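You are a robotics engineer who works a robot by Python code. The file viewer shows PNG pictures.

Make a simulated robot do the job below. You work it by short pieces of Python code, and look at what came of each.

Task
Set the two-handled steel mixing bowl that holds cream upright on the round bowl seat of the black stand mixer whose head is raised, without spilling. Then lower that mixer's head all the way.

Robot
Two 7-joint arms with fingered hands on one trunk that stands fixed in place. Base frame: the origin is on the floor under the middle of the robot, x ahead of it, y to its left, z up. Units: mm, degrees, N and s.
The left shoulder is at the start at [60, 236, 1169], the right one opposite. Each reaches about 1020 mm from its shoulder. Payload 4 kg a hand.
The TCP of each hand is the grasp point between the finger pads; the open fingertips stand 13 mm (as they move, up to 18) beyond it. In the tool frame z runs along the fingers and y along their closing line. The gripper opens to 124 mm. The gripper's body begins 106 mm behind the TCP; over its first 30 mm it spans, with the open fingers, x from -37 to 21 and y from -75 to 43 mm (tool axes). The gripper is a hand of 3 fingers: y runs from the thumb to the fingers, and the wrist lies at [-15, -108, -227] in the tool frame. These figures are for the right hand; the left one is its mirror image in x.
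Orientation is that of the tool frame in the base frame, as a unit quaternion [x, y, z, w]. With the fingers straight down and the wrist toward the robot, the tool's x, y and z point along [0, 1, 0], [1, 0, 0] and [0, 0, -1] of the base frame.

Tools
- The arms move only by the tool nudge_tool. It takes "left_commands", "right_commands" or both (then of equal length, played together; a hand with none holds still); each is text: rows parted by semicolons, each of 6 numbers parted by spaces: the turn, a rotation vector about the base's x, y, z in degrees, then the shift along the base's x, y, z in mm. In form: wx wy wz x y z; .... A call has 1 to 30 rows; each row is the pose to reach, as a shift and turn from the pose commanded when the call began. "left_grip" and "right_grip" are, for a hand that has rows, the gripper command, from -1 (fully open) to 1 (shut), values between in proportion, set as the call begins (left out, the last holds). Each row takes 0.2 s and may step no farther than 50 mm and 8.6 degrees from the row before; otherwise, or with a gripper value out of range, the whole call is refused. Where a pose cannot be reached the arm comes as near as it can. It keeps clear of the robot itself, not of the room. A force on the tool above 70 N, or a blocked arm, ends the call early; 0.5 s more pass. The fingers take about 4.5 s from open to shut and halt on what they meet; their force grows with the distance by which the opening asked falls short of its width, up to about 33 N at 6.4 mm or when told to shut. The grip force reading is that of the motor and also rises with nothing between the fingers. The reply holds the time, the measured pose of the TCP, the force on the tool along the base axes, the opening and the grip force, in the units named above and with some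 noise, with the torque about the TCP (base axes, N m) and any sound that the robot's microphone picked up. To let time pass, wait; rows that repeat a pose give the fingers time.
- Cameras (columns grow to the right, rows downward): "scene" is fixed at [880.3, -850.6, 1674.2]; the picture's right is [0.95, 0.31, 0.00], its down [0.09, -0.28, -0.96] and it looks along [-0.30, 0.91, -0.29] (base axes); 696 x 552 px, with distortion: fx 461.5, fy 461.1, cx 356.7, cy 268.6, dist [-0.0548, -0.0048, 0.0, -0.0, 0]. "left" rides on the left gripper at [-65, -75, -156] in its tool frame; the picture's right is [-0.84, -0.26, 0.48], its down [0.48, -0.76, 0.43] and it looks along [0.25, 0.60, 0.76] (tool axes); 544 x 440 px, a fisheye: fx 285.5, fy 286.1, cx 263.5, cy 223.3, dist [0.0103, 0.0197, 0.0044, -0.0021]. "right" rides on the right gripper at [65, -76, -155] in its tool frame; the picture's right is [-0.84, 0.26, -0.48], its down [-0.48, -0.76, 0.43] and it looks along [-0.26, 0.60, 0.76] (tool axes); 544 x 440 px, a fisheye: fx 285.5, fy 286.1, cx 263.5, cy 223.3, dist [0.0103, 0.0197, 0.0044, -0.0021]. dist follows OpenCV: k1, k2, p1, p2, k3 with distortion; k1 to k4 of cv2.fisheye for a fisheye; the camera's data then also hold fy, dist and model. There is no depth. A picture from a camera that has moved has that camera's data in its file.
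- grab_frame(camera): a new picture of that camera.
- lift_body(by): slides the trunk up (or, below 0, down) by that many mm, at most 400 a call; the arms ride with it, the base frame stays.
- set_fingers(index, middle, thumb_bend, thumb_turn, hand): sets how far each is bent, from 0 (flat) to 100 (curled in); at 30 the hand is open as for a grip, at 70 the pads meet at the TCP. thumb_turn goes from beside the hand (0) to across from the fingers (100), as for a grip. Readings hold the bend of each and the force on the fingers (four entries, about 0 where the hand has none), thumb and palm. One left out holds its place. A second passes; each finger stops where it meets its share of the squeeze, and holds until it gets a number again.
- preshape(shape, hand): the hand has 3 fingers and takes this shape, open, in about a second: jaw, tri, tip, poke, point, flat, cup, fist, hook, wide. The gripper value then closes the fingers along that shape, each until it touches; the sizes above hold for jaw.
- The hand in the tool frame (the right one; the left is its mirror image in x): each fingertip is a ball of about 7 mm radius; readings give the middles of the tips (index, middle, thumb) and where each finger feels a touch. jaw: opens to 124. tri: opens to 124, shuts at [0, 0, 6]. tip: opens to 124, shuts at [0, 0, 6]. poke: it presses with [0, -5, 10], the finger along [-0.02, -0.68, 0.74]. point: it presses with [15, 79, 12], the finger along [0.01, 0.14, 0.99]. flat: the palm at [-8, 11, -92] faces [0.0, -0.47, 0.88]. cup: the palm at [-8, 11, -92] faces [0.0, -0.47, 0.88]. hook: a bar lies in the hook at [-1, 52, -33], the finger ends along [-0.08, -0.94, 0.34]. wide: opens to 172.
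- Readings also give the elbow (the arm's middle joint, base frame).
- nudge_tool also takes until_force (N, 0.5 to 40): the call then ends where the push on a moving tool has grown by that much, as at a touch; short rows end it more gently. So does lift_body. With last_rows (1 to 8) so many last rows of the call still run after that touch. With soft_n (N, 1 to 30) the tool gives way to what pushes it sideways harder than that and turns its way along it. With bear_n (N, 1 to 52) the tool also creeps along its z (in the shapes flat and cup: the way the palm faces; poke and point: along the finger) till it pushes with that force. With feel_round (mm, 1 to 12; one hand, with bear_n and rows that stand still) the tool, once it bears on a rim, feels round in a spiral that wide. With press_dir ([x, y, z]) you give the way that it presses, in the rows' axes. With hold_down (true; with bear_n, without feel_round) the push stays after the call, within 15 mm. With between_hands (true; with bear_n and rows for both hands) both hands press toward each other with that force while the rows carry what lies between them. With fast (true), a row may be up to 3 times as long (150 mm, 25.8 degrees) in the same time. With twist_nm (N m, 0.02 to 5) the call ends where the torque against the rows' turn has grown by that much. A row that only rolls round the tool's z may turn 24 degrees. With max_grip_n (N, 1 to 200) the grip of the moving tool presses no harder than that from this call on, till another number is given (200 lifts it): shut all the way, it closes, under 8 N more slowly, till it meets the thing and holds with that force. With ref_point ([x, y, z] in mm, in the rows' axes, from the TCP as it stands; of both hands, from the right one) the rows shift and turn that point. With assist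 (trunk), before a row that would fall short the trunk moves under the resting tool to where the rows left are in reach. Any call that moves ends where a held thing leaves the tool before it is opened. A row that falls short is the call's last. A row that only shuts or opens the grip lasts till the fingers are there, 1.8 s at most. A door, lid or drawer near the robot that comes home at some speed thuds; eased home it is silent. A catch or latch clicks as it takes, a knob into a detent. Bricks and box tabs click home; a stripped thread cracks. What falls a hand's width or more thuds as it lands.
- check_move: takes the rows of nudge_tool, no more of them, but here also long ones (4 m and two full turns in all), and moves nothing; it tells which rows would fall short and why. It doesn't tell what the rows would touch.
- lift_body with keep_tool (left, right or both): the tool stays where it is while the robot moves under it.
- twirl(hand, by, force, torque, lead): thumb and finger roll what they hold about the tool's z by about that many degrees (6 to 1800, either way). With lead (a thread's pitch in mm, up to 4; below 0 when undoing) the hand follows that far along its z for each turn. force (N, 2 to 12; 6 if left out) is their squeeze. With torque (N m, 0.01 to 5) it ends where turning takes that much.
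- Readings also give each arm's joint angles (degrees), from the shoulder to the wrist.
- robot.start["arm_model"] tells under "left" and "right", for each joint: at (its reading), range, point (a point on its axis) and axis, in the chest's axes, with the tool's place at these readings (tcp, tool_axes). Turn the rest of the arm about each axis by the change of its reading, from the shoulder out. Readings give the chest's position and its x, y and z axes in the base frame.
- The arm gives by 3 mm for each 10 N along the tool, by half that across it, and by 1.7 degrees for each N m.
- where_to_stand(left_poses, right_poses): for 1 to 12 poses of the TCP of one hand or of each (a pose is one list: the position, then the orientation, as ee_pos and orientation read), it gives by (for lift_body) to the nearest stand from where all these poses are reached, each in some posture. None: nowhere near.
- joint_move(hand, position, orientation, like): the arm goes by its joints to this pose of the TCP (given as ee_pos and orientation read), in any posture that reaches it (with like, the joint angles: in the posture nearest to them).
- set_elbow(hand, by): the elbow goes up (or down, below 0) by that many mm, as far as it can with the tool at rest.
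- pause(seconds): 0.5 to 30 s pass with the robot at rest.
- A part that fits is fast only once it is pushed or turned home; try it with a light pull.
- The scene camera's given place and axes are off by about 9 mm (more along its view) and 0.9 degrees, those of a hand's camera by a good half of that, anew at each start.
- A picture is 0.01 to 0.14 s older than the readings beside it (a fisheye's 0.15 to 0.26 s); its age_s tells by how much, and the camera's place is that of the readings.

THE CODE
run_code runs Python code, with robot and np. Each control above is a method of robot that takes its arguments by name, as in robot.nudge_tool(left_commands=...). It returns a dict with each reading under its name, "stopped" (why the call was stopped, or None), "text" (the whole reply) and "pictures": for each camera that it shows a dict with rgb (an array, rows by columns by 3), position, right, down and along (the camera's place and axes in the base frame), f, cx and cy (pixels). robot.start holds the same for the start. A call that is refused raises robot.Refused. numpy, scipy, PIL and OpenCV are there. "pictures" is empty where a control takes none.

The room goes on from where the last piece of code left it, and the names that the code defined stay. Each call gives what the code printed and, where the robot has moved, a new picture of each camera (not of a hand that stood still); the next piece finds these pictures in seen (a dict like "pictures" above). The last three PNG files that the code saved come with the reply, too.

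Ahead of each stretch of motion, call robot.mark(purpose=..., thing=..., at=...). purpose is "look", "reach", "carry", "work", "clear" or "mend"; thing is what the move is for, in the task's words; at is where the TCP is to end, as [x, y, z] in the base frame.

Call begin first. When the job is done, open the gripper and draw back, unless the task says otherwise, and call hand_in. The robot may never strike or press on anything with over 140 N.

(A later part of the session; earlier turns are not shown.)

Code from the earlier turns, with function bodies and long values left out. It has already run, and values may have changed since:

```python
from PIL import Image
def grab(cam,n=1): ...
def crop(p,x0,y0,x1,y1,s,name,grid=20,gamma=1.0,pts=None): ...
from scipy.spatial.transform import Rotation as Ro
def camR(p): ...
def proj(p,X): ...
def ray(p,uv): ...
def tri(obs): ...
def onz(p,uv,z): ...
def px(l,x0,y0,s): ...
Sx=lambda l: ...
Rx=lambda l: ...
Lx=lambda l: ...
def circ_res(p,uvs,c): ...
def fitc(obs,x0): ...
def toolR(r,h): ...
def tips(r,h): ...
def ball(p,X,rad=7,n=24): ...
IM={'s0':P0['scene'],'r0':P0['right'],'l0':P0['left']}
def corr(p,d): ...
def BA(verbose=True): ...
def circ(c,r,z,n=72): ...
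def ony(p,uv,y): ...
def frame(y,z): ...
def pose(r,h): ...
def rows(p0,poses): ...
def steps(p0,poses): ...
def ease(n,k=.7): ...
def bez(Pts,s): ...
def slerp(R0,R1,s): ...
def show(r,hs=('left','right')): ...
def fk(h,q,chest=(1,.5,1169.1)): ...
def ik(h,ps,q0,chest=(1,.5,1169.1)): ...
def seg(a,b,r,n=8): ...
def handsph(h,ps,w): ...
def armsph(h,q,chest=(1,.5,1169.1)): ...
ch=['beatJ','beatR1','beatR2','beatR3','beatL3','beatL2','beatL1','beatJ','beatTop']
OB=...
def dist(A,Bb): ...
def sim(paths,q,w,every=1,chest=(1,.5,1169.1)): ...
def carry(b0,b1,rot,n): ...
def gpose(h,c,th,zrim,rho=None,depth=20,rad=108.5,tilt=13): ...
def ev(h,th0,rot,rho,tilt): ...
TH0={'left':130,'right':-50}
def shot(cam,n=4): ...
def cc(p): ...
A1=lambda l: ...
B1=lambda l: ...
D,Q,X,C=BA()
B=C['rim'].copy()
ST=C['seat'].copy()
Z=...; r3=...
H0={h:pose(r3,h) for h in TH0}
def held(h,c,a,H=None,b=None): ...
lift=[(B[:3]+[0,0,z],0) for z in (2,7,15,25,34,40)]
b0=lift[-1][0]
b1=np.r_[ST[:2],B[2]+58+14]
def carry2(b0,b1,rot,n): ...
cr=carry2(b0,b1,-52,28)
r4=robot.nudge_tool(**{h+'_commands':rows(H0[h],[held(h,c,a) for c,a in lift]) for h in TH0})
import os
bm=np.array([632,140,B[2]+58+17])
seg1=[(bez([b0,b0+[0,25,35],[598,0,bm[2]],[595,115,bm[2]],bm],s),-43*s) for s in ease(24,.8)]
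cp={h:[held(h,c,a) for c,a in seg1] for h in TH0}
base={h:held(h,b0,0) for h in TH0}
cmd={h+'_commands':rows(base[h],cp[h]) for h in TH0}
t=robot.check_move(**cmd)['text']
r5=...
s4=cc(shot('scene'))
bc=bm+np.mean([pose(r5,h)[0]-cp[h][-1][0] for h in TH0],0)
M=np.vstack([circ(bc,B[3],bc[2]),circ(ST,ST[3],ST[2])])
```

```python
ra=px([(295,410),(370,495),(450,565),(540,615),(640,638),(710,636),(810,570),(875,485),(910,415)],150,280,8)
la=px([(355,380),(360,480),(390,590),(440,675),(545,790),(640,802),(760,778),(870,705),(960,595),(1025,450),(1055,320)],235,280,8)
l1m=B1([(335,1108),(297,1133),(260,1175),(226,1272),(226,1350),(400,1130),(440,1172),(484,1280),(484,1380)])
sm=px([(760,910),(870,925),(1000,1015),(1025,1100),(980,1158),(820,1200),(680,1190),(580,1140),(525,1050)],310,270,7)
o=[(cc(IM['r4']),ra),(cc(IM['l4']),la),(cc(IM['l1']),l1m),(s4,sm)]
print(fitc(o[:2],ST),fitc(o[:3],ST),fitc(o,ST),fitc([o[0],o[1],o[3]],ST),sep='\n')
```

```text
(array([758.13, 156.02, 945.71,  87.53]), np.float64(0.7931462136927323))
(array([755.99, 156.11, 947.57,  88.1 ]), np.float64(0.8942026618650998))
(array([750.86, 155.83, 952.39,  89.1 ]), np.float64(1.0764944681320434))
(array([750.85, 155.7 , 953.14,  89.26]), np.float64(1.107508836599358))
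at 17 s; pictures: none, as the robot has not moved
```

```python
ST=np.array([752,155.5,955,89.])
H5={h:pose(r5,h) for h in TH0}
b2=np.array([ST[0],ST[1],1171])
seg2=[(bez([bc,bc+[60,12,0],np.r_[b2[:2],bc[2]+2],np.r_[b2[:2],bc[2]],b2],s),-9*s) for s in ease(14,.85)]
cp={h:[held(h,c,a,H5,bc) for c,a in seg2] for h in TH0}
cmd={h+'_commands':rows(H5[h],cp[h]) for h in TH0}
t=robot.check_move(**cmd)['text'];print(t)
sim(cp,{h:r5[h+'_joint angles'] for h in TH0},5,3)
if t.startswith('every row'):
    r6=robot.nudge_tool(**cmd);show(r6)
    for h in TH0: print(h,cp[h][-1][0],pose(r6,h)[0]-cp[h][-1][0])
    bc6=b2+np.mean([pose(r6,h)[0]-cp[h][-1][0] for h in TH0],0);print(bc6)
    s6=cc(shot('scene'))
    crop(s6,350,260,520,470,6,'c.png',grid=10,gamma=.7,pts=proj(s6,np.vstack([circ(bc6,B[3],bc6[2]),circ(bc6,87,bc6[2]-184)])))
```

```text
every row is in reach
left fingertips at the last pose, as now bent (base frame): [[764.0, 250.0, 1146.0], [778.0, 246.0, 1152.0], [776.0, 261.0, 1144.0]]
right fingertips at the last pose, as now bent (base frame): [[723.0, 58.0, 1145.0], [739.0, 55.0, 1149.0], [730.0, 43.0, 1142.0]]
0 l [ 643.  252. 1168.] [ 59.  60.  94.  91. -40.  67. -74.] e0 elb [ 271.  561. 1266.] {'beater': 59, 'head': 240, 'col': 236, 'mix2': 86} 
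0 r [ 632.   34. 1168.] [ -16.   30.    5.   95.   33.   37. -100.] e0 elb [ 282. -285. 1498.] {'beater': 78, 'head': 242, 'col': 245, 'mix2': 398} 137
3 l [ 689.  258. 1168.] [ 51.  60.  88.  79. -37.  71. -81.] e0 elb [ 306.  533. 1271.] {'beater': 39, 'head': 206, 'col': 195, 'mix2': 67} 
3 r [ 672.   41. 1168.] [-15.  35.   6.  87.  29.  39. -96.] e0 elb [ 309. -274. 1480.] {'beater': 47, 'head': 208, 'col': 205, 'mix2': 382} 137
6 l [ 742.  262. 1168.] [ 41.  62.  82.  62. -35.  78. -89.] e0 elb [ 352.  488. 1273.] {'beater': 35, 'head': 168, 'col': 148, 'mix2': 48} 
6 r [ 715.   46. 1168.] [-15.  40.   6.  78.  26.  40. -91.] e0 elb [ 335. -260. 1458.] {'beater': 30, 'head': 172, 'col': 162, 'mix2': 367} 137
9 l [ 767.  263. 1162.] [ 34.  63.  76.  51. -32.  84. -95.] e0 elb [ 377.  455. 1273.] {'beater': 46, 'head': 153, 'col': 127, 'mix2': 41} 
9 r [ 730.   48. 1162.] [-14.  42.   7.  76.  23.  38. -88.] e0 elb [ 344. -257. 1449.] {'beater': 30, 'head': 162, 'col': 146, 'mix2': 362} 137
12 l [ 772.  262. 1152.] [ 32.  63.  72.  47. -29.  85. -99.] e0 elb [ 384.  444. 1274.] {'beater': 54, 'head': 154, 'col': 123, 'mix2': 36} 
12 r [ 729.   48. 1153.] [-13.  42.   9.  78.  21.  35. -86.] e0 elb [ 345. -262. 1448.] {'beater': 35, 'head': 167, 'col': 146, 'mix2': 363} 137
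13 l [ 773.  262. 1151.] [ 32.  63.  71.  47. -28.  85. -99.] e0 elb [ 385.  443. 1275.] {'beater': 55, 'head': 154, 'col': 123, 'mix2': 35} 
13 r [ 729.   48. 1151.] [-12.  42.  10.  79.  20.  35. -85.] e0 elb [ 346. -264. 1447.] {'beater': 36, 'head': 168, 'col': 147, 'mix2': 363} 137
t 19.8 stopped None
left_ee_pos: [770.8, 262.1, 1152.1]
left_orientation: [0.973, -0.121, 0.159, 0.117]
left_contact_force: [-0.1, 3.4, -3.2]
left_torque: [-0.68, 0.15, -0.36]
left_width: 4.6
left_grip_force: 33.4
left_shape: jaw
left_bend: [68.0, 68.0, 73.0, 100.0]
left_finger forces: [19.7, 12.8, 0.0, 0.0, 35.4, 0.1]
left_fingertips: [[-7.3, 10.1, 5.7], [8.7, 10.7, 4.5], [-0.3, -4.6, 7.3]]
left_touch: [[-7.6, 6.3, 4.4], [8.6, 6.0, 5.3], [-3.4, 6.5, -18.0]]
left_joint angles: [34.2, 68.5, 87.3, 49.2, -43.2, 88.6, -93.0]
left_elbow: [385.7, 450.9, 1244.8]
right_ee_pos: [728.2, 48.1, 1150.8]
right_orientation: [0.089, 0.983, 0.074, 0.142]
right_contact_force: [1.1, -2.9, -7.1]
right_torque: [0.29, -0.1, 0.02]
right_width: 6.9
right_grip_force: 32.9
right_shape: jaw
right_bend: [69.0, 69.0, 74.0, 100.0]
right_finger forces: [20.2, 7.9, 0.0, 0.0, 31.1, 0.0]
right_fingertips: [[7.4, 8.9, 4.4], [-9.0, 8.2, 4.3], [-0.3, -3.7, 8.8]]
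right_touch: [[8.8, 5.9, 5.5], [-8.8, 3.4, 4.4], [1.4, 3.8, -17.9]]
right_joint angles: [-19.0, 40.6, -0.3, 79.5, 30.0, 36.0, -90.8]
right_elbow: [333.2, -243.2, 1462.4]
left joints allow a turn about the tool's z of: [30.0, -260.0]
right joints allow a turn about the tool's z of: [200.0, -70.0]
trunk travel left (down, up): [-532.0, 58.0]
chest position: [4.4, 0.2, 1168.9]
left [ 772.51  262.03 1150.89] [-1.71  0.07  1.21]
right [ 728.65   48.37 1151.09] [-0.45 -0.27 -0.29]
[ 750.92  155.4  1171.46]
at 20 s; pictures: scene, right, left, c.png
```

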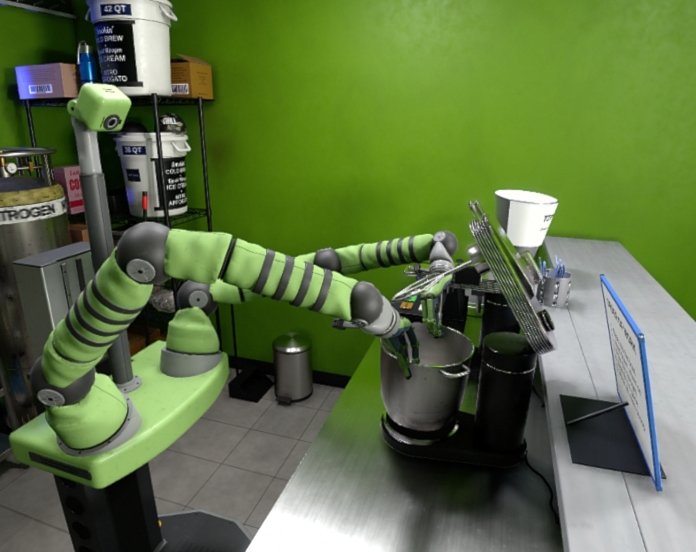

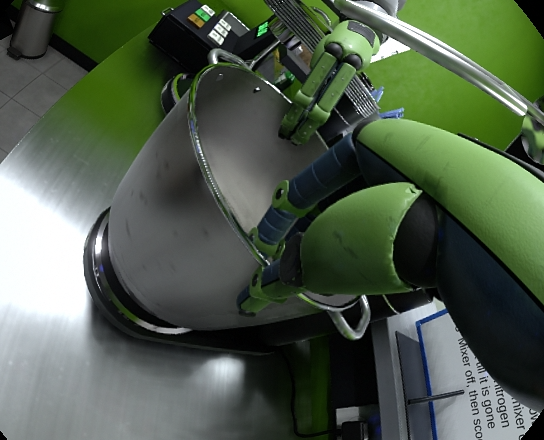

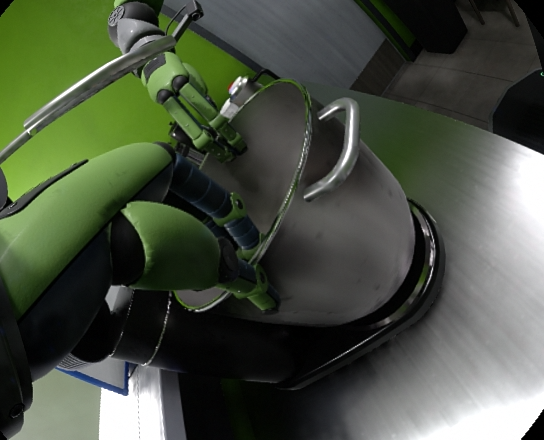

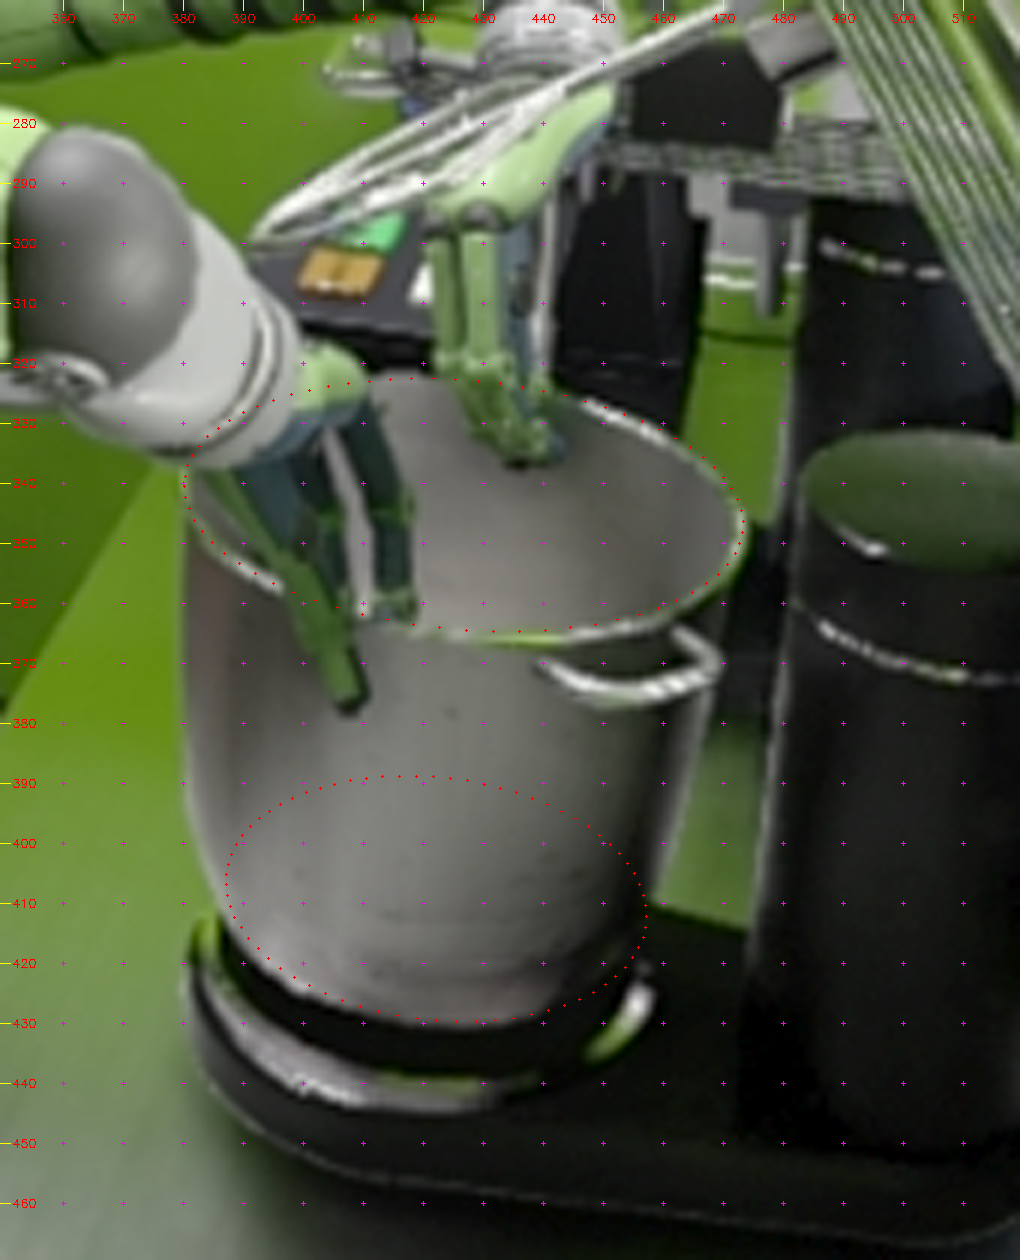

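```python
dn='; '.join('0 0 0 0 0 %.1f'%-z for z in np.arange(3,28,2.5))
r7=robot.nudge_tool(left_commands=dn,right_commands=dn,until_force=5)
show(r7)
for h in TH0: print(h,pose(r7,h)[0]-pose(r6,h)[0])
bc7=bc6+np.mean([pose(r7,h)[0]-pose(r6,h)[0] for h in TH0],0);print(bc7)
s7=cc(shot('scene'))
crop(s7,350,260,520,470,6,'c.png',grid=10,gamma=.7,pts=proj(s7,np.vstack([circ(bc7,B[3],bc7[2]),circ(bc7,87,bc7[2]-184)])))
```

```text
t 21.9 stopped stopped in row 8 (right hand): the force on the tool changed by as much as was asked; the commanded pose now lies on the row's line, as far along as the tool got
left_ee_pos: [771.2, 262.1, 1135.9]
left_orientation: [0.972, -0.122, 0.16, 0.12]
left_contact_force: [0.6, 2.8, -4.0]
left_torque: [-0.67, 0.1, -0.34]
left_width: 4.6
left_grip_force: 33.5
left_shape: jaw
left_bend: [68.0, 68.0, 73.0, 100.0]
left_finger forces: [19.9, 12.3, 0.1, 0.1, 35.4, 0.1]
left_fingertips: [[-6.2, 9.6, 5.8], [8.7, 10.7, 4.5], [-0.3, -4.6, 7.3]]
left_touch: [[-5.4, 6.0, 5.0], [8.7, 6.1, 5.1], [-2.7, 6.1, -18.3]]
left_joint angles: [35.3, 69.5, 86.9, 50.4, -42.9, 87.5, -94.0]
left_elbow: [388.8, 453.4, 1232.7]
right_ee_pos: [729.3, 50.4, 1136.1]
right_orientation: [0.088, 0.983, 0.085, 0.141]
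right_contact_force: [-0.1, -3.2, -5.6]
right_torque: [0.66, -0.2, 0.14]
right_width: 3.2
right_grip_force: 32.7
right_shape: jaw
right_bend: [68.0, 69.0, 72.0, 100.0]
right_finger forces: [22.7, 8.8, 0.0, 0.0, 34.2, 0.0]
right_fingertips: [[9.2, 9.7, 4.9], [-9.4, 9.0, 4.7], [0.3, -5.2, 7.0]]
right_touch: [[8.5, 4.9, 5.2], [-9.5, 3.7, 4.3], [2.3, 5.8, -18.0]]
right_joint angles: [-17.7, 41.3, 0.3, 80.8, 33.1, 34.8, -94.6]
right_elbow: [335.6, -245.4, 1456.2]
left joints allow a turn about the tool's z of: [30.0, -100.0]
right joints allow a turn about the tool's z of: [210.0, -80.0]
trunk travel left (down, up): [-531.0, 59.0]
chest position: [4.4, 0.3, 1168.8]
stopped in row 8 (right hand): the force on the tool changed by as much as was asked; the commanded pose now lies on the row's line, as far along as the tool got
left [  0.4   0.  -16.2]
right [  1.1   2.3 -14.7]
[ 751.67  156.55 1156.01]
at 22 s; pictures: scene, right, left, c.png
```

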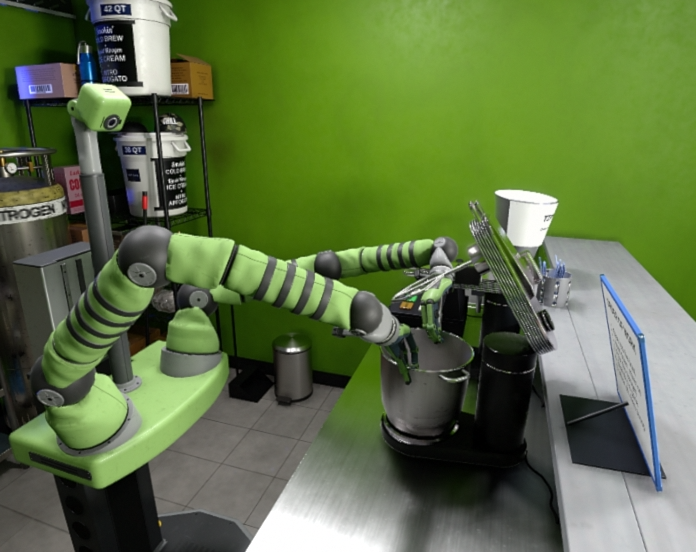

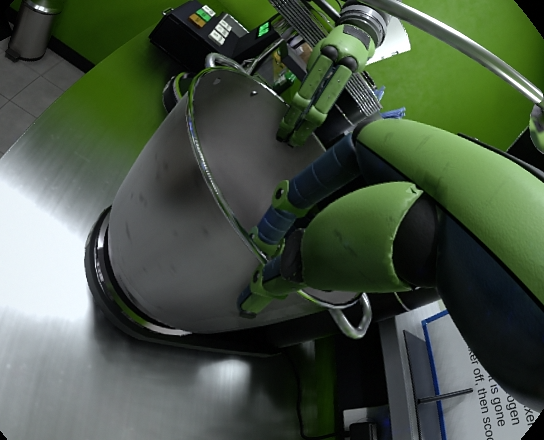

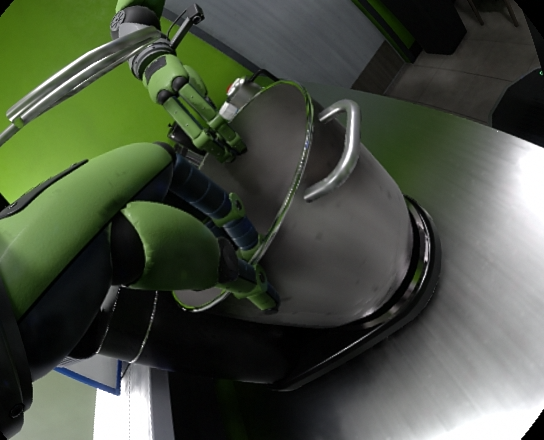

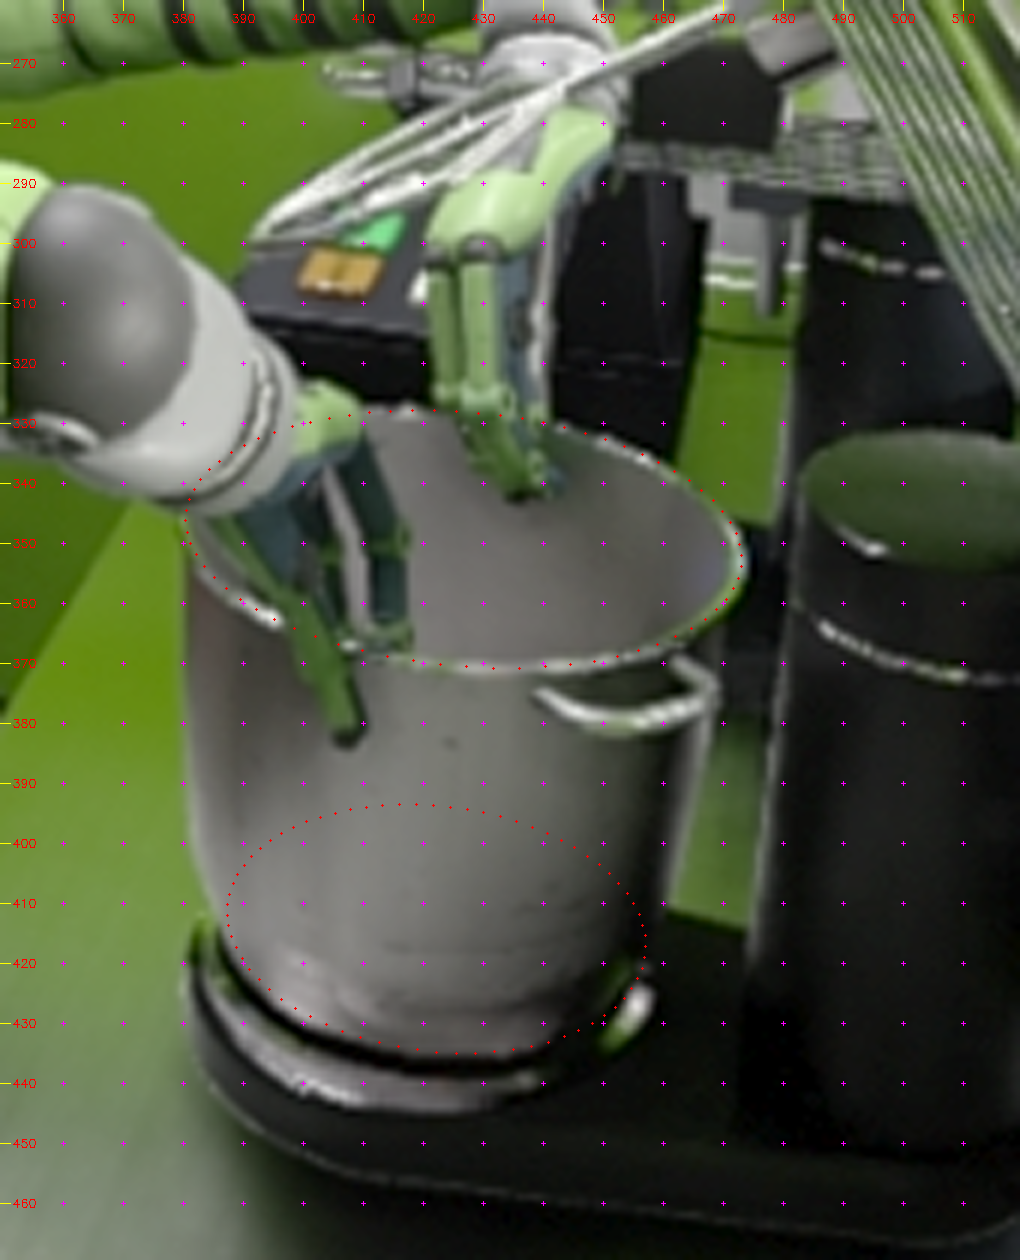

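```python
dn='0 0 0 0 0 -1.5; 0 0 0 0 0 -3'
r8=robot.nudge_tool(left_commands=dn,right_commands=dn)
show(r8)
for h in TH0: print(h,pose(r8,h)[0]-pose(r7,h)[0])
```

```text
t 23.0 stopped None
left_ee_pos: [770.4, 262.6, 1136.2]
left_orientation: [0.972, -0.118, 0.164, 0.117]
left_contact_force: [-1.4, 5.5, 1.4]
left_torque: [-0.69, 0.08, -0.29]
left_width: 4.2
left_grip_force: 32.8
left_shape: jaw
left_bend: [67.0, 68.0, 74.0, 100.0]
left_finger forces: [16.5, 13.8, 0.1, 0.0, 35.1, 0.1]
left_fingertips: [[-9.0, 10.0, 6.2], [7.5, 11.3, 5.3], [1.7, -3.5, 7.3]]
left_touch: [[-8.6, 5.8, 5.8], [8.6, 7.4, 4.8], [-1.4, 6.0, -18.7]]
left_joint angles: [35.9, 69.3, 86.8, 51.6, -43.1, 86.2, -93.5]
left_elbow: [383.8, 457.7, 1232.5]
right_ee_pos: [728.0, 48.9, 1134.9]
right_orientation: [0.088, 0.983, 0.081, 0.14]
right_contact_force: [-1.0, -4.5, -0.7]
right_torque: [0.76, -0.21, 0.15]
right_width: 3.3
right_grip_force: 33.5
right_shape: jaw
right_bend: [68.0, 69.0, 72.0, 100.0]
right_finger forces: [23.8, 8.6, 0.0, 0.1, 37.5, 0.1]
right_fingertips: [[9.2, 9.7, 4.9], [-9.4, 9.0, 4.7], [0.3, -5.2, 7.0]]
right_touch: [[9.2, 6.5, 4.6], [-9.1, 4.3, 3.7], [2.9, 6.2, -18.0]]
right_joint angles: [-18.0, 41.4, 0.0, 80.7, 32.6, 34.8, -94.2]
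right_elbow: [339.0, -244.7, 1453.4]
left joints allow a turn about the tool's z of: [40.0, -100.0]
right joints allow a turn about the tool's z of: [210.0, -80.0]
trunk travel left (down, up): [-531.0, 59.0]
chest position: [4.0, 2.2, 1167.8]
left [-0.8  0.5  0.3]
right [-1.3 -1.5 -1.2]
at 23 s; pictures: scene
```

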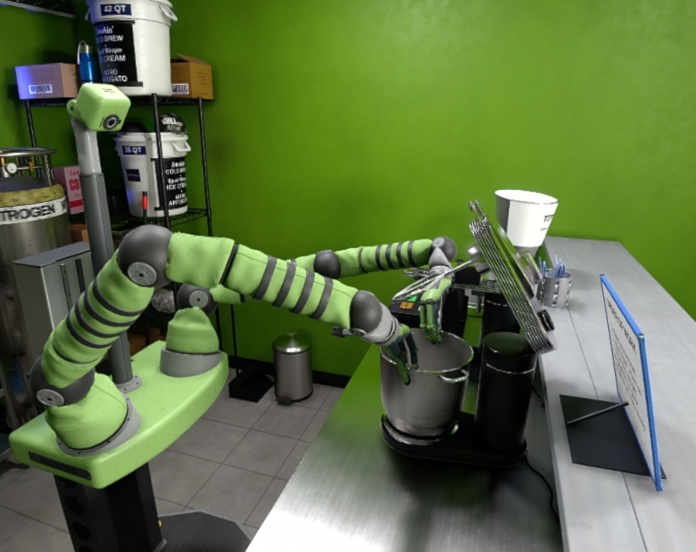

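```python
from scipy.spatial.transform import RotationSpline
def rot(ax,deg): ax=np.array(ax,float);return Ro.from_rotvec(ax/np.linalg.norm(ax)*np.radians(deg)).as_matrix()
OB['beater']=np.array(sum([seg(X[a]+[2,1,0],X[b]+[2,1,0],4) for a,b in zip(ch,ch[1:])],[]))
bcs=np.array([751,156,1155.])
OB['rim']=np.c_[circ(bcs,109.3,1155,120),np.full(120,2.5)]
H8={h:pose(r8,h) for h in TH0}
PSI=-1.7;ex=rot([0,0,1],PSI)@[1,0,0];ey=rot([0,0,1],PSI)@[0,1,0];ez=np.array([0,0,1.])
def hR(pitch): a=np.radians(pitch);return frame(ex*np.sin(a)+ez*np.cos(a),ex*np.cos(a)-ez*np.sin(a))
BAR=np.array([833,152,1506.]);HG=np.array([998,148,1198.])
pl,Rl=H8['left'];pr,Rr=H8['right']
Lend=(np.array([722,300,1275.]),slerp(Rl,hR(58),.2));Rend=(np.array([650,-90,1270.]),rot([1,0,0],28)@Rr)
cl={'left':[(bez([pl,pl+[-6,5,55],pl+[-15,30,75],Lend[0]],s),slerp(Rl,Lend[1],s*s)) for s in ease(12)],
    'right':[(bez([pr,pr+[-4,-2,60],pr+[-15,-25,65],Rend[0]],s),slerp(Rr,Rend[1],s)) for s in ease(12)]}
q=sim(cl,{h:r8[h+'_joint angles'] for h in TH0},32,1)
pre=(BAR-hR(58)[:,2]*65,hR(58))
ap=[(bez([Lend[0],Lend[0]+[-25,10,130],[725,215,1570],pre[0]-hR(58)[:,2]*40,pre[0]],s),slerp(Lend[1],pre[1],min(1,s*1.1))) for s in ease(18)]
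q=sim({'left':ap},q,55,2)
def arc(p0,deg): R=rot(ey,-deg);return HG+R@(p0[0]-HG),R@p0[1]
g=(BAR+hR(58)[:,2]*6,hR(58))
ar=[arc(g,d) for d in np.linspace(0,57,8)]
sim({'left':ar},q,13,1)
print(robot.check_move(left_commands=rows(H8['left'],cl['left'][1::2]+ap[1::2]+ar))['text'])
print(steps(H8['left'],cl['left']),steps(H8['right'],cl['right']),steps(Lend,ap))
```

```text
0 l [ 770.  263. 1142.] [ 35.  69.  85.  50. -42.  87. -94.] e0 elb [ 386.  454. 1241.] {'beater': 58, 'head': 162, 'col': 123, 'mix2': 22, 'rim': 15} 
0 r [ 728.   49. 1142.] [-17.  42.   2.  80.  32.  35. -94.] e0 elb [ 341. -249. 1453.] {'beater': 45, 'head': 174, 'col': 143, 'mix2': 356, 'rim': 14} 122
1 l [ 768.  265. 1152.] [ 35.  67.  84.  49. -40.  87. -94.] e0 elb [ 385.  454. 1249.] {'beater': 52, 'head': 159, 'col': 125, 'mix2': 28, 'rim': 12} 
1 r [ 727.   48. 1152.] [-15.  41.   4.  80.  33.  35. -94.] e0 elb [ 339. -258. 1454.] {'beater': 41, 'head': 171, 'col': 144, 'mix2': 358, 'rim': 10} 126
2 l [ 767.  267. 1164.] [ 35.  66.  83.  49. -38.  87. -94.] e0 elb [ 382.  454. 1258.] {'beater': 46, 'head': 156, 'col': 128, 'mix2': 34, 'rim': 9} 
2 r [ 725.   45. 1163.] [-12.  40.   7.  81.  34.  35. -95.] e0 elb [ 337. -270. 1455.] {'beater': 40, 'head': 169, 'col': 146, 'mix2': 362, 'rim': 9} 133
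3 l [ 764.  271. 1176.] [ 35.  64.  82.  49. -36.  87. -94.] e0 elb [ 378.  456. 1267.] {'beater': 43, 'head': 153, 'col': 131, 'mix2': 41, 'rim': 13} 
3 r [ 722.   41. 1175.] [ -9.  39.  10.  82.  35.  35. -97.] e0 elb [ 334. -285. 1456.] {'beater': 45, 'head': 169, 'col': 152, 'mix2': 369, 'rim': 14} 144
4 l [ 761.  275. 1189.] [ 36.  63.  81.  50. -34.  86. -93.] e0 elb [ 372.  461. 1276.] {'beater': 42, 'head': 152, 'col': 136, 'mix2': 49, 'rim': 23} 
4 r [ 718.   33. 1187.] [ -6.  37.  13.  83.  38.  36. -99.] e0 elb [ 329. -302. 1457.] {'beater': 47, 'head': 172, 'col': 161, 'mix2': 380, 'rim': 23} 159
5 l [ 756.  280. 1202.] [ 37.  61.  81.  51. -32.  84. -91.] e0 elb [ 363.  468. 1286.] {'beater': 43, 'head': 152, 'col': 143, 'mix2': 57, 'rim': 34} 
5 r [ 711.   21. 1199.] [  -2.   36.   17.   86.   40.   36. -102.] e0 elb [ 322. -321. 1459.] {'beater': 51, 'head': 177, 'col': 174, 'mix2': 392, 'rim': 37} 177
6 l [ 751.  286. 1216.] [ 39.  59.  80.  54. -30.  82. -89.] e0 elb [ 352.  477. 1295.] {'beater': 39, 'head': 153, 'col': 152, 'mix2': 67, 'rim': 48} 
6 r [ 703.    6. 1211.] [   3.   34.   21.   88.   44.   37. -105.] e0 elb [ 311. -342. 1461.] {'beater': 66, 'head': 186, 'col': 191, 'mix2': 410, 'rim': 55} 199
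7 l [ 745.  290. 1230.] [ 41.  56.  80.  56. -28.  79. -87.] e0 elb [ 339.  486. 1306.] {'beater': 35, 'head': 152, 'col': 161, 'mix2': 78, 'rim': 62} 
7 r [ 692.  -14. 1224.] [   8.   31.   24.   91.   47.   39. -108.] e0 elb [ 298. -362. 1465.] {'beater': 87, 'head': 199, 'col': 212, 'mix2': 433, 'rim': 78} 225
8 l [ 738.  294. 1244.] [ 43.  54.  80.  59. -26.  76. -85.] e0 elb [ 325.  495. 1317.] {'beater': 36, 'head': 151, 'col': 172, 'mix2': 90, 'rim': 77} 
8 r [ 680.  -36. 1237.] [  12.   29.   26.   93.   50.   41. -110.] e0 elb [ 281. -379. 1470.] {'beater': 108, 'head': 216, 'col': 236, 'mix2': 459, 'rim': 105} 252
9 l [ 731.  297. 1257.] [ 45.  52.  80.  62. -24.  74. -83.] e0 elb [ 312.  502. 1328.] {'beater': 39, 'head': 150, 'col': 182, 'mix2': 103, 'rim': 90} 
9 r [ 668.  -58. 1250.] [  17.   26.   28.   95.   53.   44. -112.] e0 elb [ 264. -392. 1476.] {'beater': 132, 'head': 233, 'col': 262, 'mix2': 485, 'rim': 133} 278
10 l [ 726.  299. 1268.] [ 47.  50.  80.  64. -22.  71. -81.] e0 elb [ 300.  507. 1338.] {'beater': 42, 'head': 150, 'col': 191, 'mix2': 114, 'rim': 102} 
10 r [ 657.  -77. 1262.] [  20.   24.   29.   96.   55.   47. -114.] e0 elb [ 248. -400. 1481.] {'beater': 153, 'head': 250, 'col': 284, 'mix2': 508, 'rim': 157} 300
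11 l [ 722.  300. 1275.] [ 48.  48.  80.  65. -21.  70. -81.] e0 elb [ 292.  509. 1345.] {'beater': 44, 'head': 149, 'col': 197, 'mix2': 119, 'rim': 109} 
11 r [ 650.  -90. 1270.] [  22.   23.   29.   97.   56.   49. -114.] e0 elb [ 238. -405. 1485.] {'beater': 169, 'head': 262, 'col': 300, 'mix2': 523, 'rim': 174} 314
0 l [ 720.  301. 1287.] [ 48.  47.  79.  66. -19.  68. -79.] e0 elb [ 285.  509. 1354.] {'beater': 35, 'head': 139, 'col': 199, 'mix2': 121, 'rim': 124} 
2 l [ 715.  298. 1329.] [ 49.  42.  78.  67. -16.  64. -74.] e0 elb [ 265.  504. 1383.] {'beater': 45, 'head': 126, 'col': 222, 'mix2': 142, 'rim': 160} 
4 l [ 714.  285. 1390.] [ 48.  35.  76.  67. -13.  58. -64.] e0 elb [ 245.  484. 1422.] {'beater': 73, 'head': 104, 'col': 254, 'mix2': 184, 'rim': 212} 
6 l [ 721.  259. 1457.] [ 40.  28.  69.  64. -14.  52. -50.] e0 elb [ 234.  447. 1460.] {'beater': 126, 'head': 82, 'col': 293, 'mix2': 245, 'rim': 272} 
8 l [ 736.  225. 1516.] [ 25.  24.  57.  59. -22.  48. -31.] e0 elb [ 238.  402. 1486.] {'beater': 159, 'head': 60, 'col': 328, 'mix2': 308, 'rim': 328} 
10 l [ 755.  193. 1555.] [  8.  25.  43.  52. -36.  48. -10.] e0 elb [ 254.  354. 1498.] {'beater': 178, 'head': 62, 'col': 346, 'mix2': 357, 'rim': 370} 
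12 l [ 774.  169. 1571.] [ -6.  28.  31.  45. -47.  51.   8.] e0 elb [ 271.  310. 1501.] {'beater': 176, 'head': 68, 'col': 348, 'mix2': 387, 'rim': 391} 
14 l [ 788.  157. 1571.] [-15.  31.  22.  41. -54.  53.  21.] e0 elb [ 282.  277. 1499.] {'beater': 168, 'head': 64, 'col': 341, 'mix2': 398, 'rim': 393} 
16 l [ 797.  153. 1564.] [-16.  32.  20.  40. -54.  52.  22.] e0 elb [ 287.  270. 1496.] {'beater': 158, 'head': 55, 'col': 331, 'mix2': 396, 'rim': 385} 
17 l [ 799.  153. 1561.] [-16.  32.  19.  41. -53.  52.  22.] e0 elb [ 287.  270. 1496.] {'beater': 154, 'head': 52, 'col': 327, 'mix2': 394, 'rim': 381} 
0 l [ 836.  152. 1501.] [-14.  33.  16.  47. -54.  43.  27.] e0 elb [ 299.  277. 1487.] {'beater': 90, 'head': -1, 'col': 260, 'mix2': 363, 'rim': 324} 
1 l [ 795.  153. 1475.] [-16.  20.   7.  76. -75.  27.  56.] e0 elb [ 223.  310. 1527.] {'beater': 80, 'head': 5, 'col': 252, 'mix2': 347, 'rim': 303} 
2 l [ 758.  154. 1443.] [  -9.   13.   13.   95. -119.   26.  101.] e0 elb [ 181.  338. 1536.] {'beater': 75, 'head': 34, 'col': 244, 'mix2': 331, 'rim': 278} 
3 l [ 725.  155. 1407.] [  -4.    9.   18.  111. -149.   37.  131.] e0 elb [ 161.  350. 1539.] {'beater': 63, 'head': 69, 'col': 236, 'mix2': 318, 'rim': 230} 
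4 l [ 699.  156. 1366.] [  12.   11.   32.  122. -164.   55.  142.] e1 elb [ 171.  368. 1530.] {'beater': 59, 'head': 107, 'col': 229, 'mix2': 307, 'rim': 181} 
5 l [ 678.  157. 1322.] [ -66.   26.  -56.  130. -164.   71.  172.] e20 elb [ 168.  202. 1553.] {'beater': 19, 'head': 145, 'col': 223, 'mix2': 293, 'rim': 131} 
6 l [ 664.  157. 1275.] [ -48.   31.  -37.  134. -164.   93.  172.] e25 elb [ 232.  200. 1528.] {'beater': -1, 'head': 184, 'col': 218, 'mix2': 289, 'rim': 81} 
7 l [ 656.  157. 1227.] [ -34.   41.  -25.  133. -164.  113.  172.] e32 elb [ 306.  190. 1481.] {'beater': 15, 'head': 217, 'col': 214, 'mix2': 295, 'rim': 30} 
every row is in reach
left fingertips at the last pose, as now bent (base frame): [[663.0, 145.0, 1234.0], [663.0, 162.0, 1235.0], [665.0, 155.0, 1221.0]]
(np.float64(15.972669028453243), np.float64(2.96400740040062)) (np.float64(28.558236382634973), np.float64(3.1273148148148167)) (np.float64(36.70440990789675), np.float64(6.544654523575597))
at 23 s; pictures: scene
```

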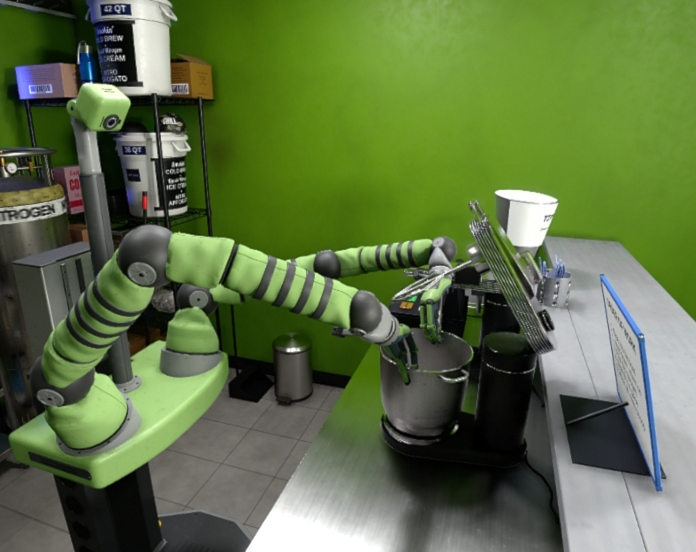

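```python
robot.mark(purpose='clear',thing='two-handled steel mixing bowl that holds cream',at=Rend[0].round().tolist())
cmd={h+'_commands':rows(H8[h],cl[h]) for h in TH0}
t=robot.check_move(**cmd)['text'];print(t)
r9=robot.nudge_tool(left_commands=Z,right_commands=Z,left_grip=0.45,right_grip=0.45)
print({k:r9[k] for k in r9 if 'width' in k or 'force' in k or 'ee_pos' in k},r9['stopped'])
if t.startswith('every row') and min(r9['left_width'],r9['right_width'])>25 and max(r9['left_finger forces']+r9['right_finger forces'])<1:
    r10=robot.nudge_tool(**cmd);show(r10)
    s10=cc(shot('scene'))
    crop(s10,350,260,520,470,6,'c.png',grid=10,gamma=.7,pts=proj(s10,np.vstack([circ(bcs,B[3],bcs[2]),circ(bcs,87,bcs[2]-184)])))
```

```text
every row is in reach
left fingertips at the last pose, as now bent (base frame): [[717.0, 284.0, 1267.0], [733.0, 286.0, 1274.0], [727.0, 298.0, 1265.0]]
right fingertips at the last pose, as now bent (base frame): [[644.0, -79.0, 1268.0], [661.0, -85.0, 1271.0], [651.0, -91.0, 1259.0]]
{'left_ee_pos': [772.1, 258.8, 1133.0], 'left_contact_force': [-0.4, -0.4, 0.8], 'left_mean force': [-0.24, 1.13, 0.9], 'left_width': 33.6, 'left_grip_force': 0.1, 'left_finger forces': [0.0, 0.0, 0.0, 0.0, 0.0, 0.1], 'right_ee_pos': [727.2, 47.5, 1133.4], 'right_contact_force': [-0.5, 0.3, 0.4], 'right_mean force': [-0.34, -1.35, -0.08], 'right_width': 34.9, 'right_grip_force': 0.1, 'right_finger forces': [0.0, 0.0, 0.1, 0.0, 0.0, 0.0]} None
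t 28.2 stopped None
left_ee_pos: [723.1, 296.8, 1271.6]
left_orientation: [0.974, 0.055, 0.175, 0.129]
left_contact_force: [0.0, -0.4, 0.0]
left_torque: [0.0, 0.03, 0.01]
left_width: 33.6
left_grip_force: 0.0
left_shape: jaw
left_bend: [59.0, 59.0, 59.0, 100.0]
left_finger forces: [0.1, 0.0, 0.0, 0.1, 0.0, 0.0]
left_fingertips: [[-7.1, 23.6, 5.0], [8.3, 24.0, 5.4], [-0.7, -25.4, 7.9]]
left_joint angles: [47.5, 55.8, 92.9, 65.6, -37.5, 74.3, -71.1]
left_elbow: [310.1, 515.8, 1304.6]
right_ee_pos: [650.7, -91.6, 1268.9]
right_orientation: [0.119, 0.938, 0.306, 0.114]
right_contact_force: [-0.1, -0.7, 0.2]
right_torque: [-0.01, 0.02, -0.04]
right_width: 34.9
right_grip_force: 0.1
right_shape: jaw
right_bend: [59.0, 59.0, 58.0, 100.0]
right_finger forces: [0.1, 0.1, 0.0, 0.0, 0.0, 0.0]
right_fingertips: [[7.5, 24.7, 5.9], [-8.4, 24.2, 5.0], [-0.7, -25.3, 7.2]]
right_joint angles: [13.1, 20.4, 17.8, 97.1, 59.2, 51.8, -115.2]
right_elbow: [230.7, -381.8, 1494.3]
left joints allow a turn about the tool's z of: [50.0, -240.0]
right joints allow a turn about the tool's z of: [70.0, -140.0]
trunk travel left (down, up): [-531.0, 59.0]
chest position: [3.6, 1.8, 1167.3]
at 28 s; pictures: scene, right, left, c.png
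```

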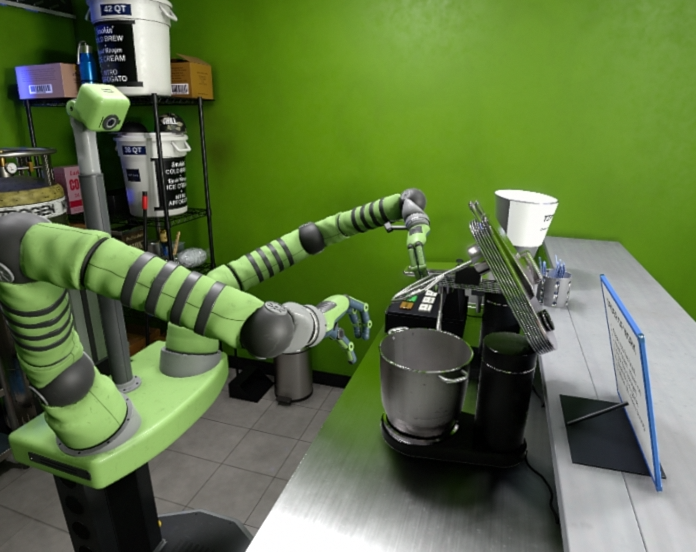

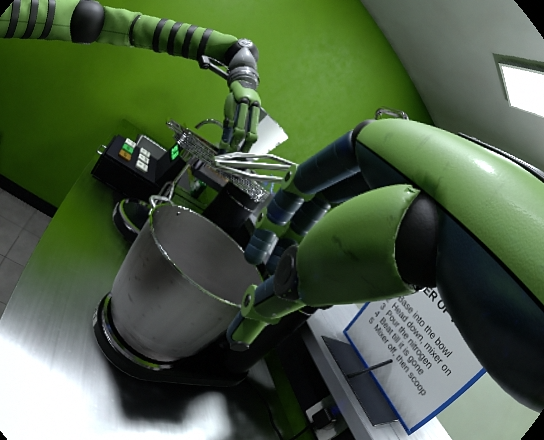

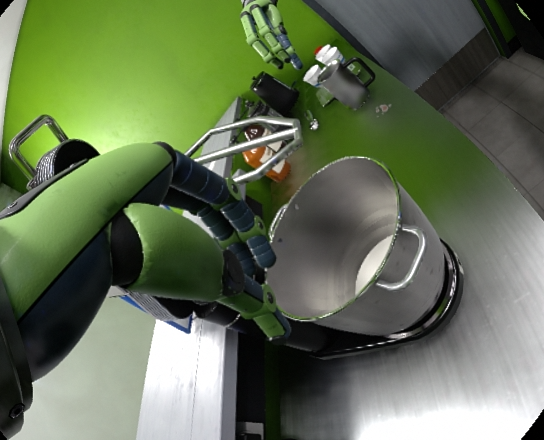

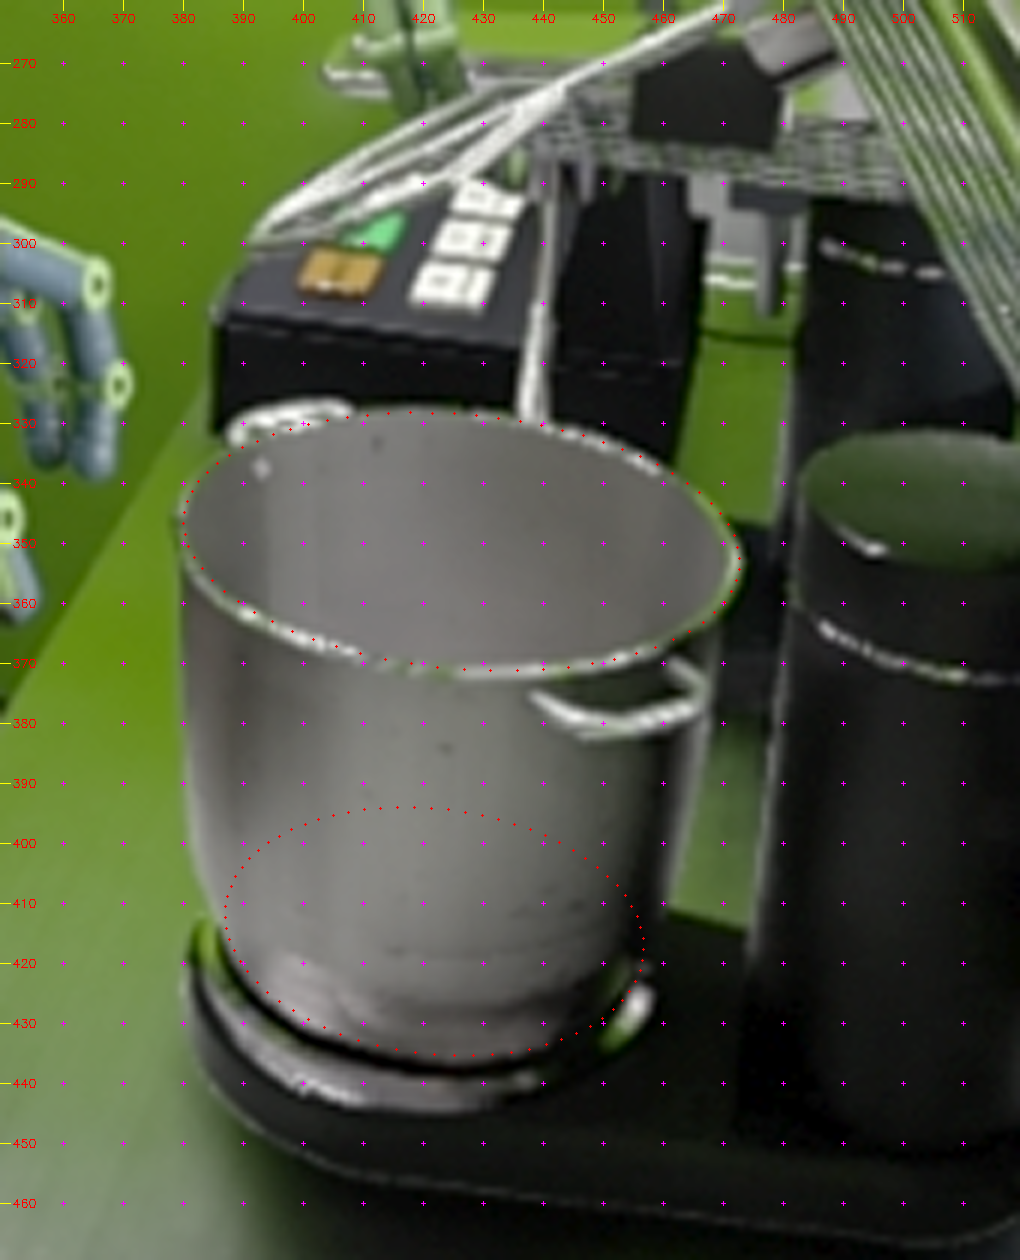

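```python
l10=cc(shot('left'));rr10=cc(shot('right'));s0,r0,l0=Q['s0'],Q['r0'],Q['l0']
M=np.array([BAR+ey*t for t in np.linspace(-38,38,9)])
crop(l10,0,100,110,210,10,'a.png',grid=10,gamma=.8,pts=proj(l10,M))
crop(rr10,360,95,430,135,12,'b.png',grid=10,gamma=.8,pts=proj(rr10,M))
M=np.vstack([circ(bcs,B[3],bcs[2]),circ(ST,89,950)])
crop(l10,255,140,480,365,3,'c.png',grid=0,gamma=.7,pts=proj(l10,M));crop(rr10,80,175,305,400,3,'d.png',grid=0,gamma=.7,pts=proj(rr10,M))
Image.fromarray(np.hstack([np.array(Image.open('c.png')),np.array(Image.open('d.png'))])).save('c.png');os.remove('d.png')
```

```text
at 28 s; pictures: a.png, b.png, c.png
```

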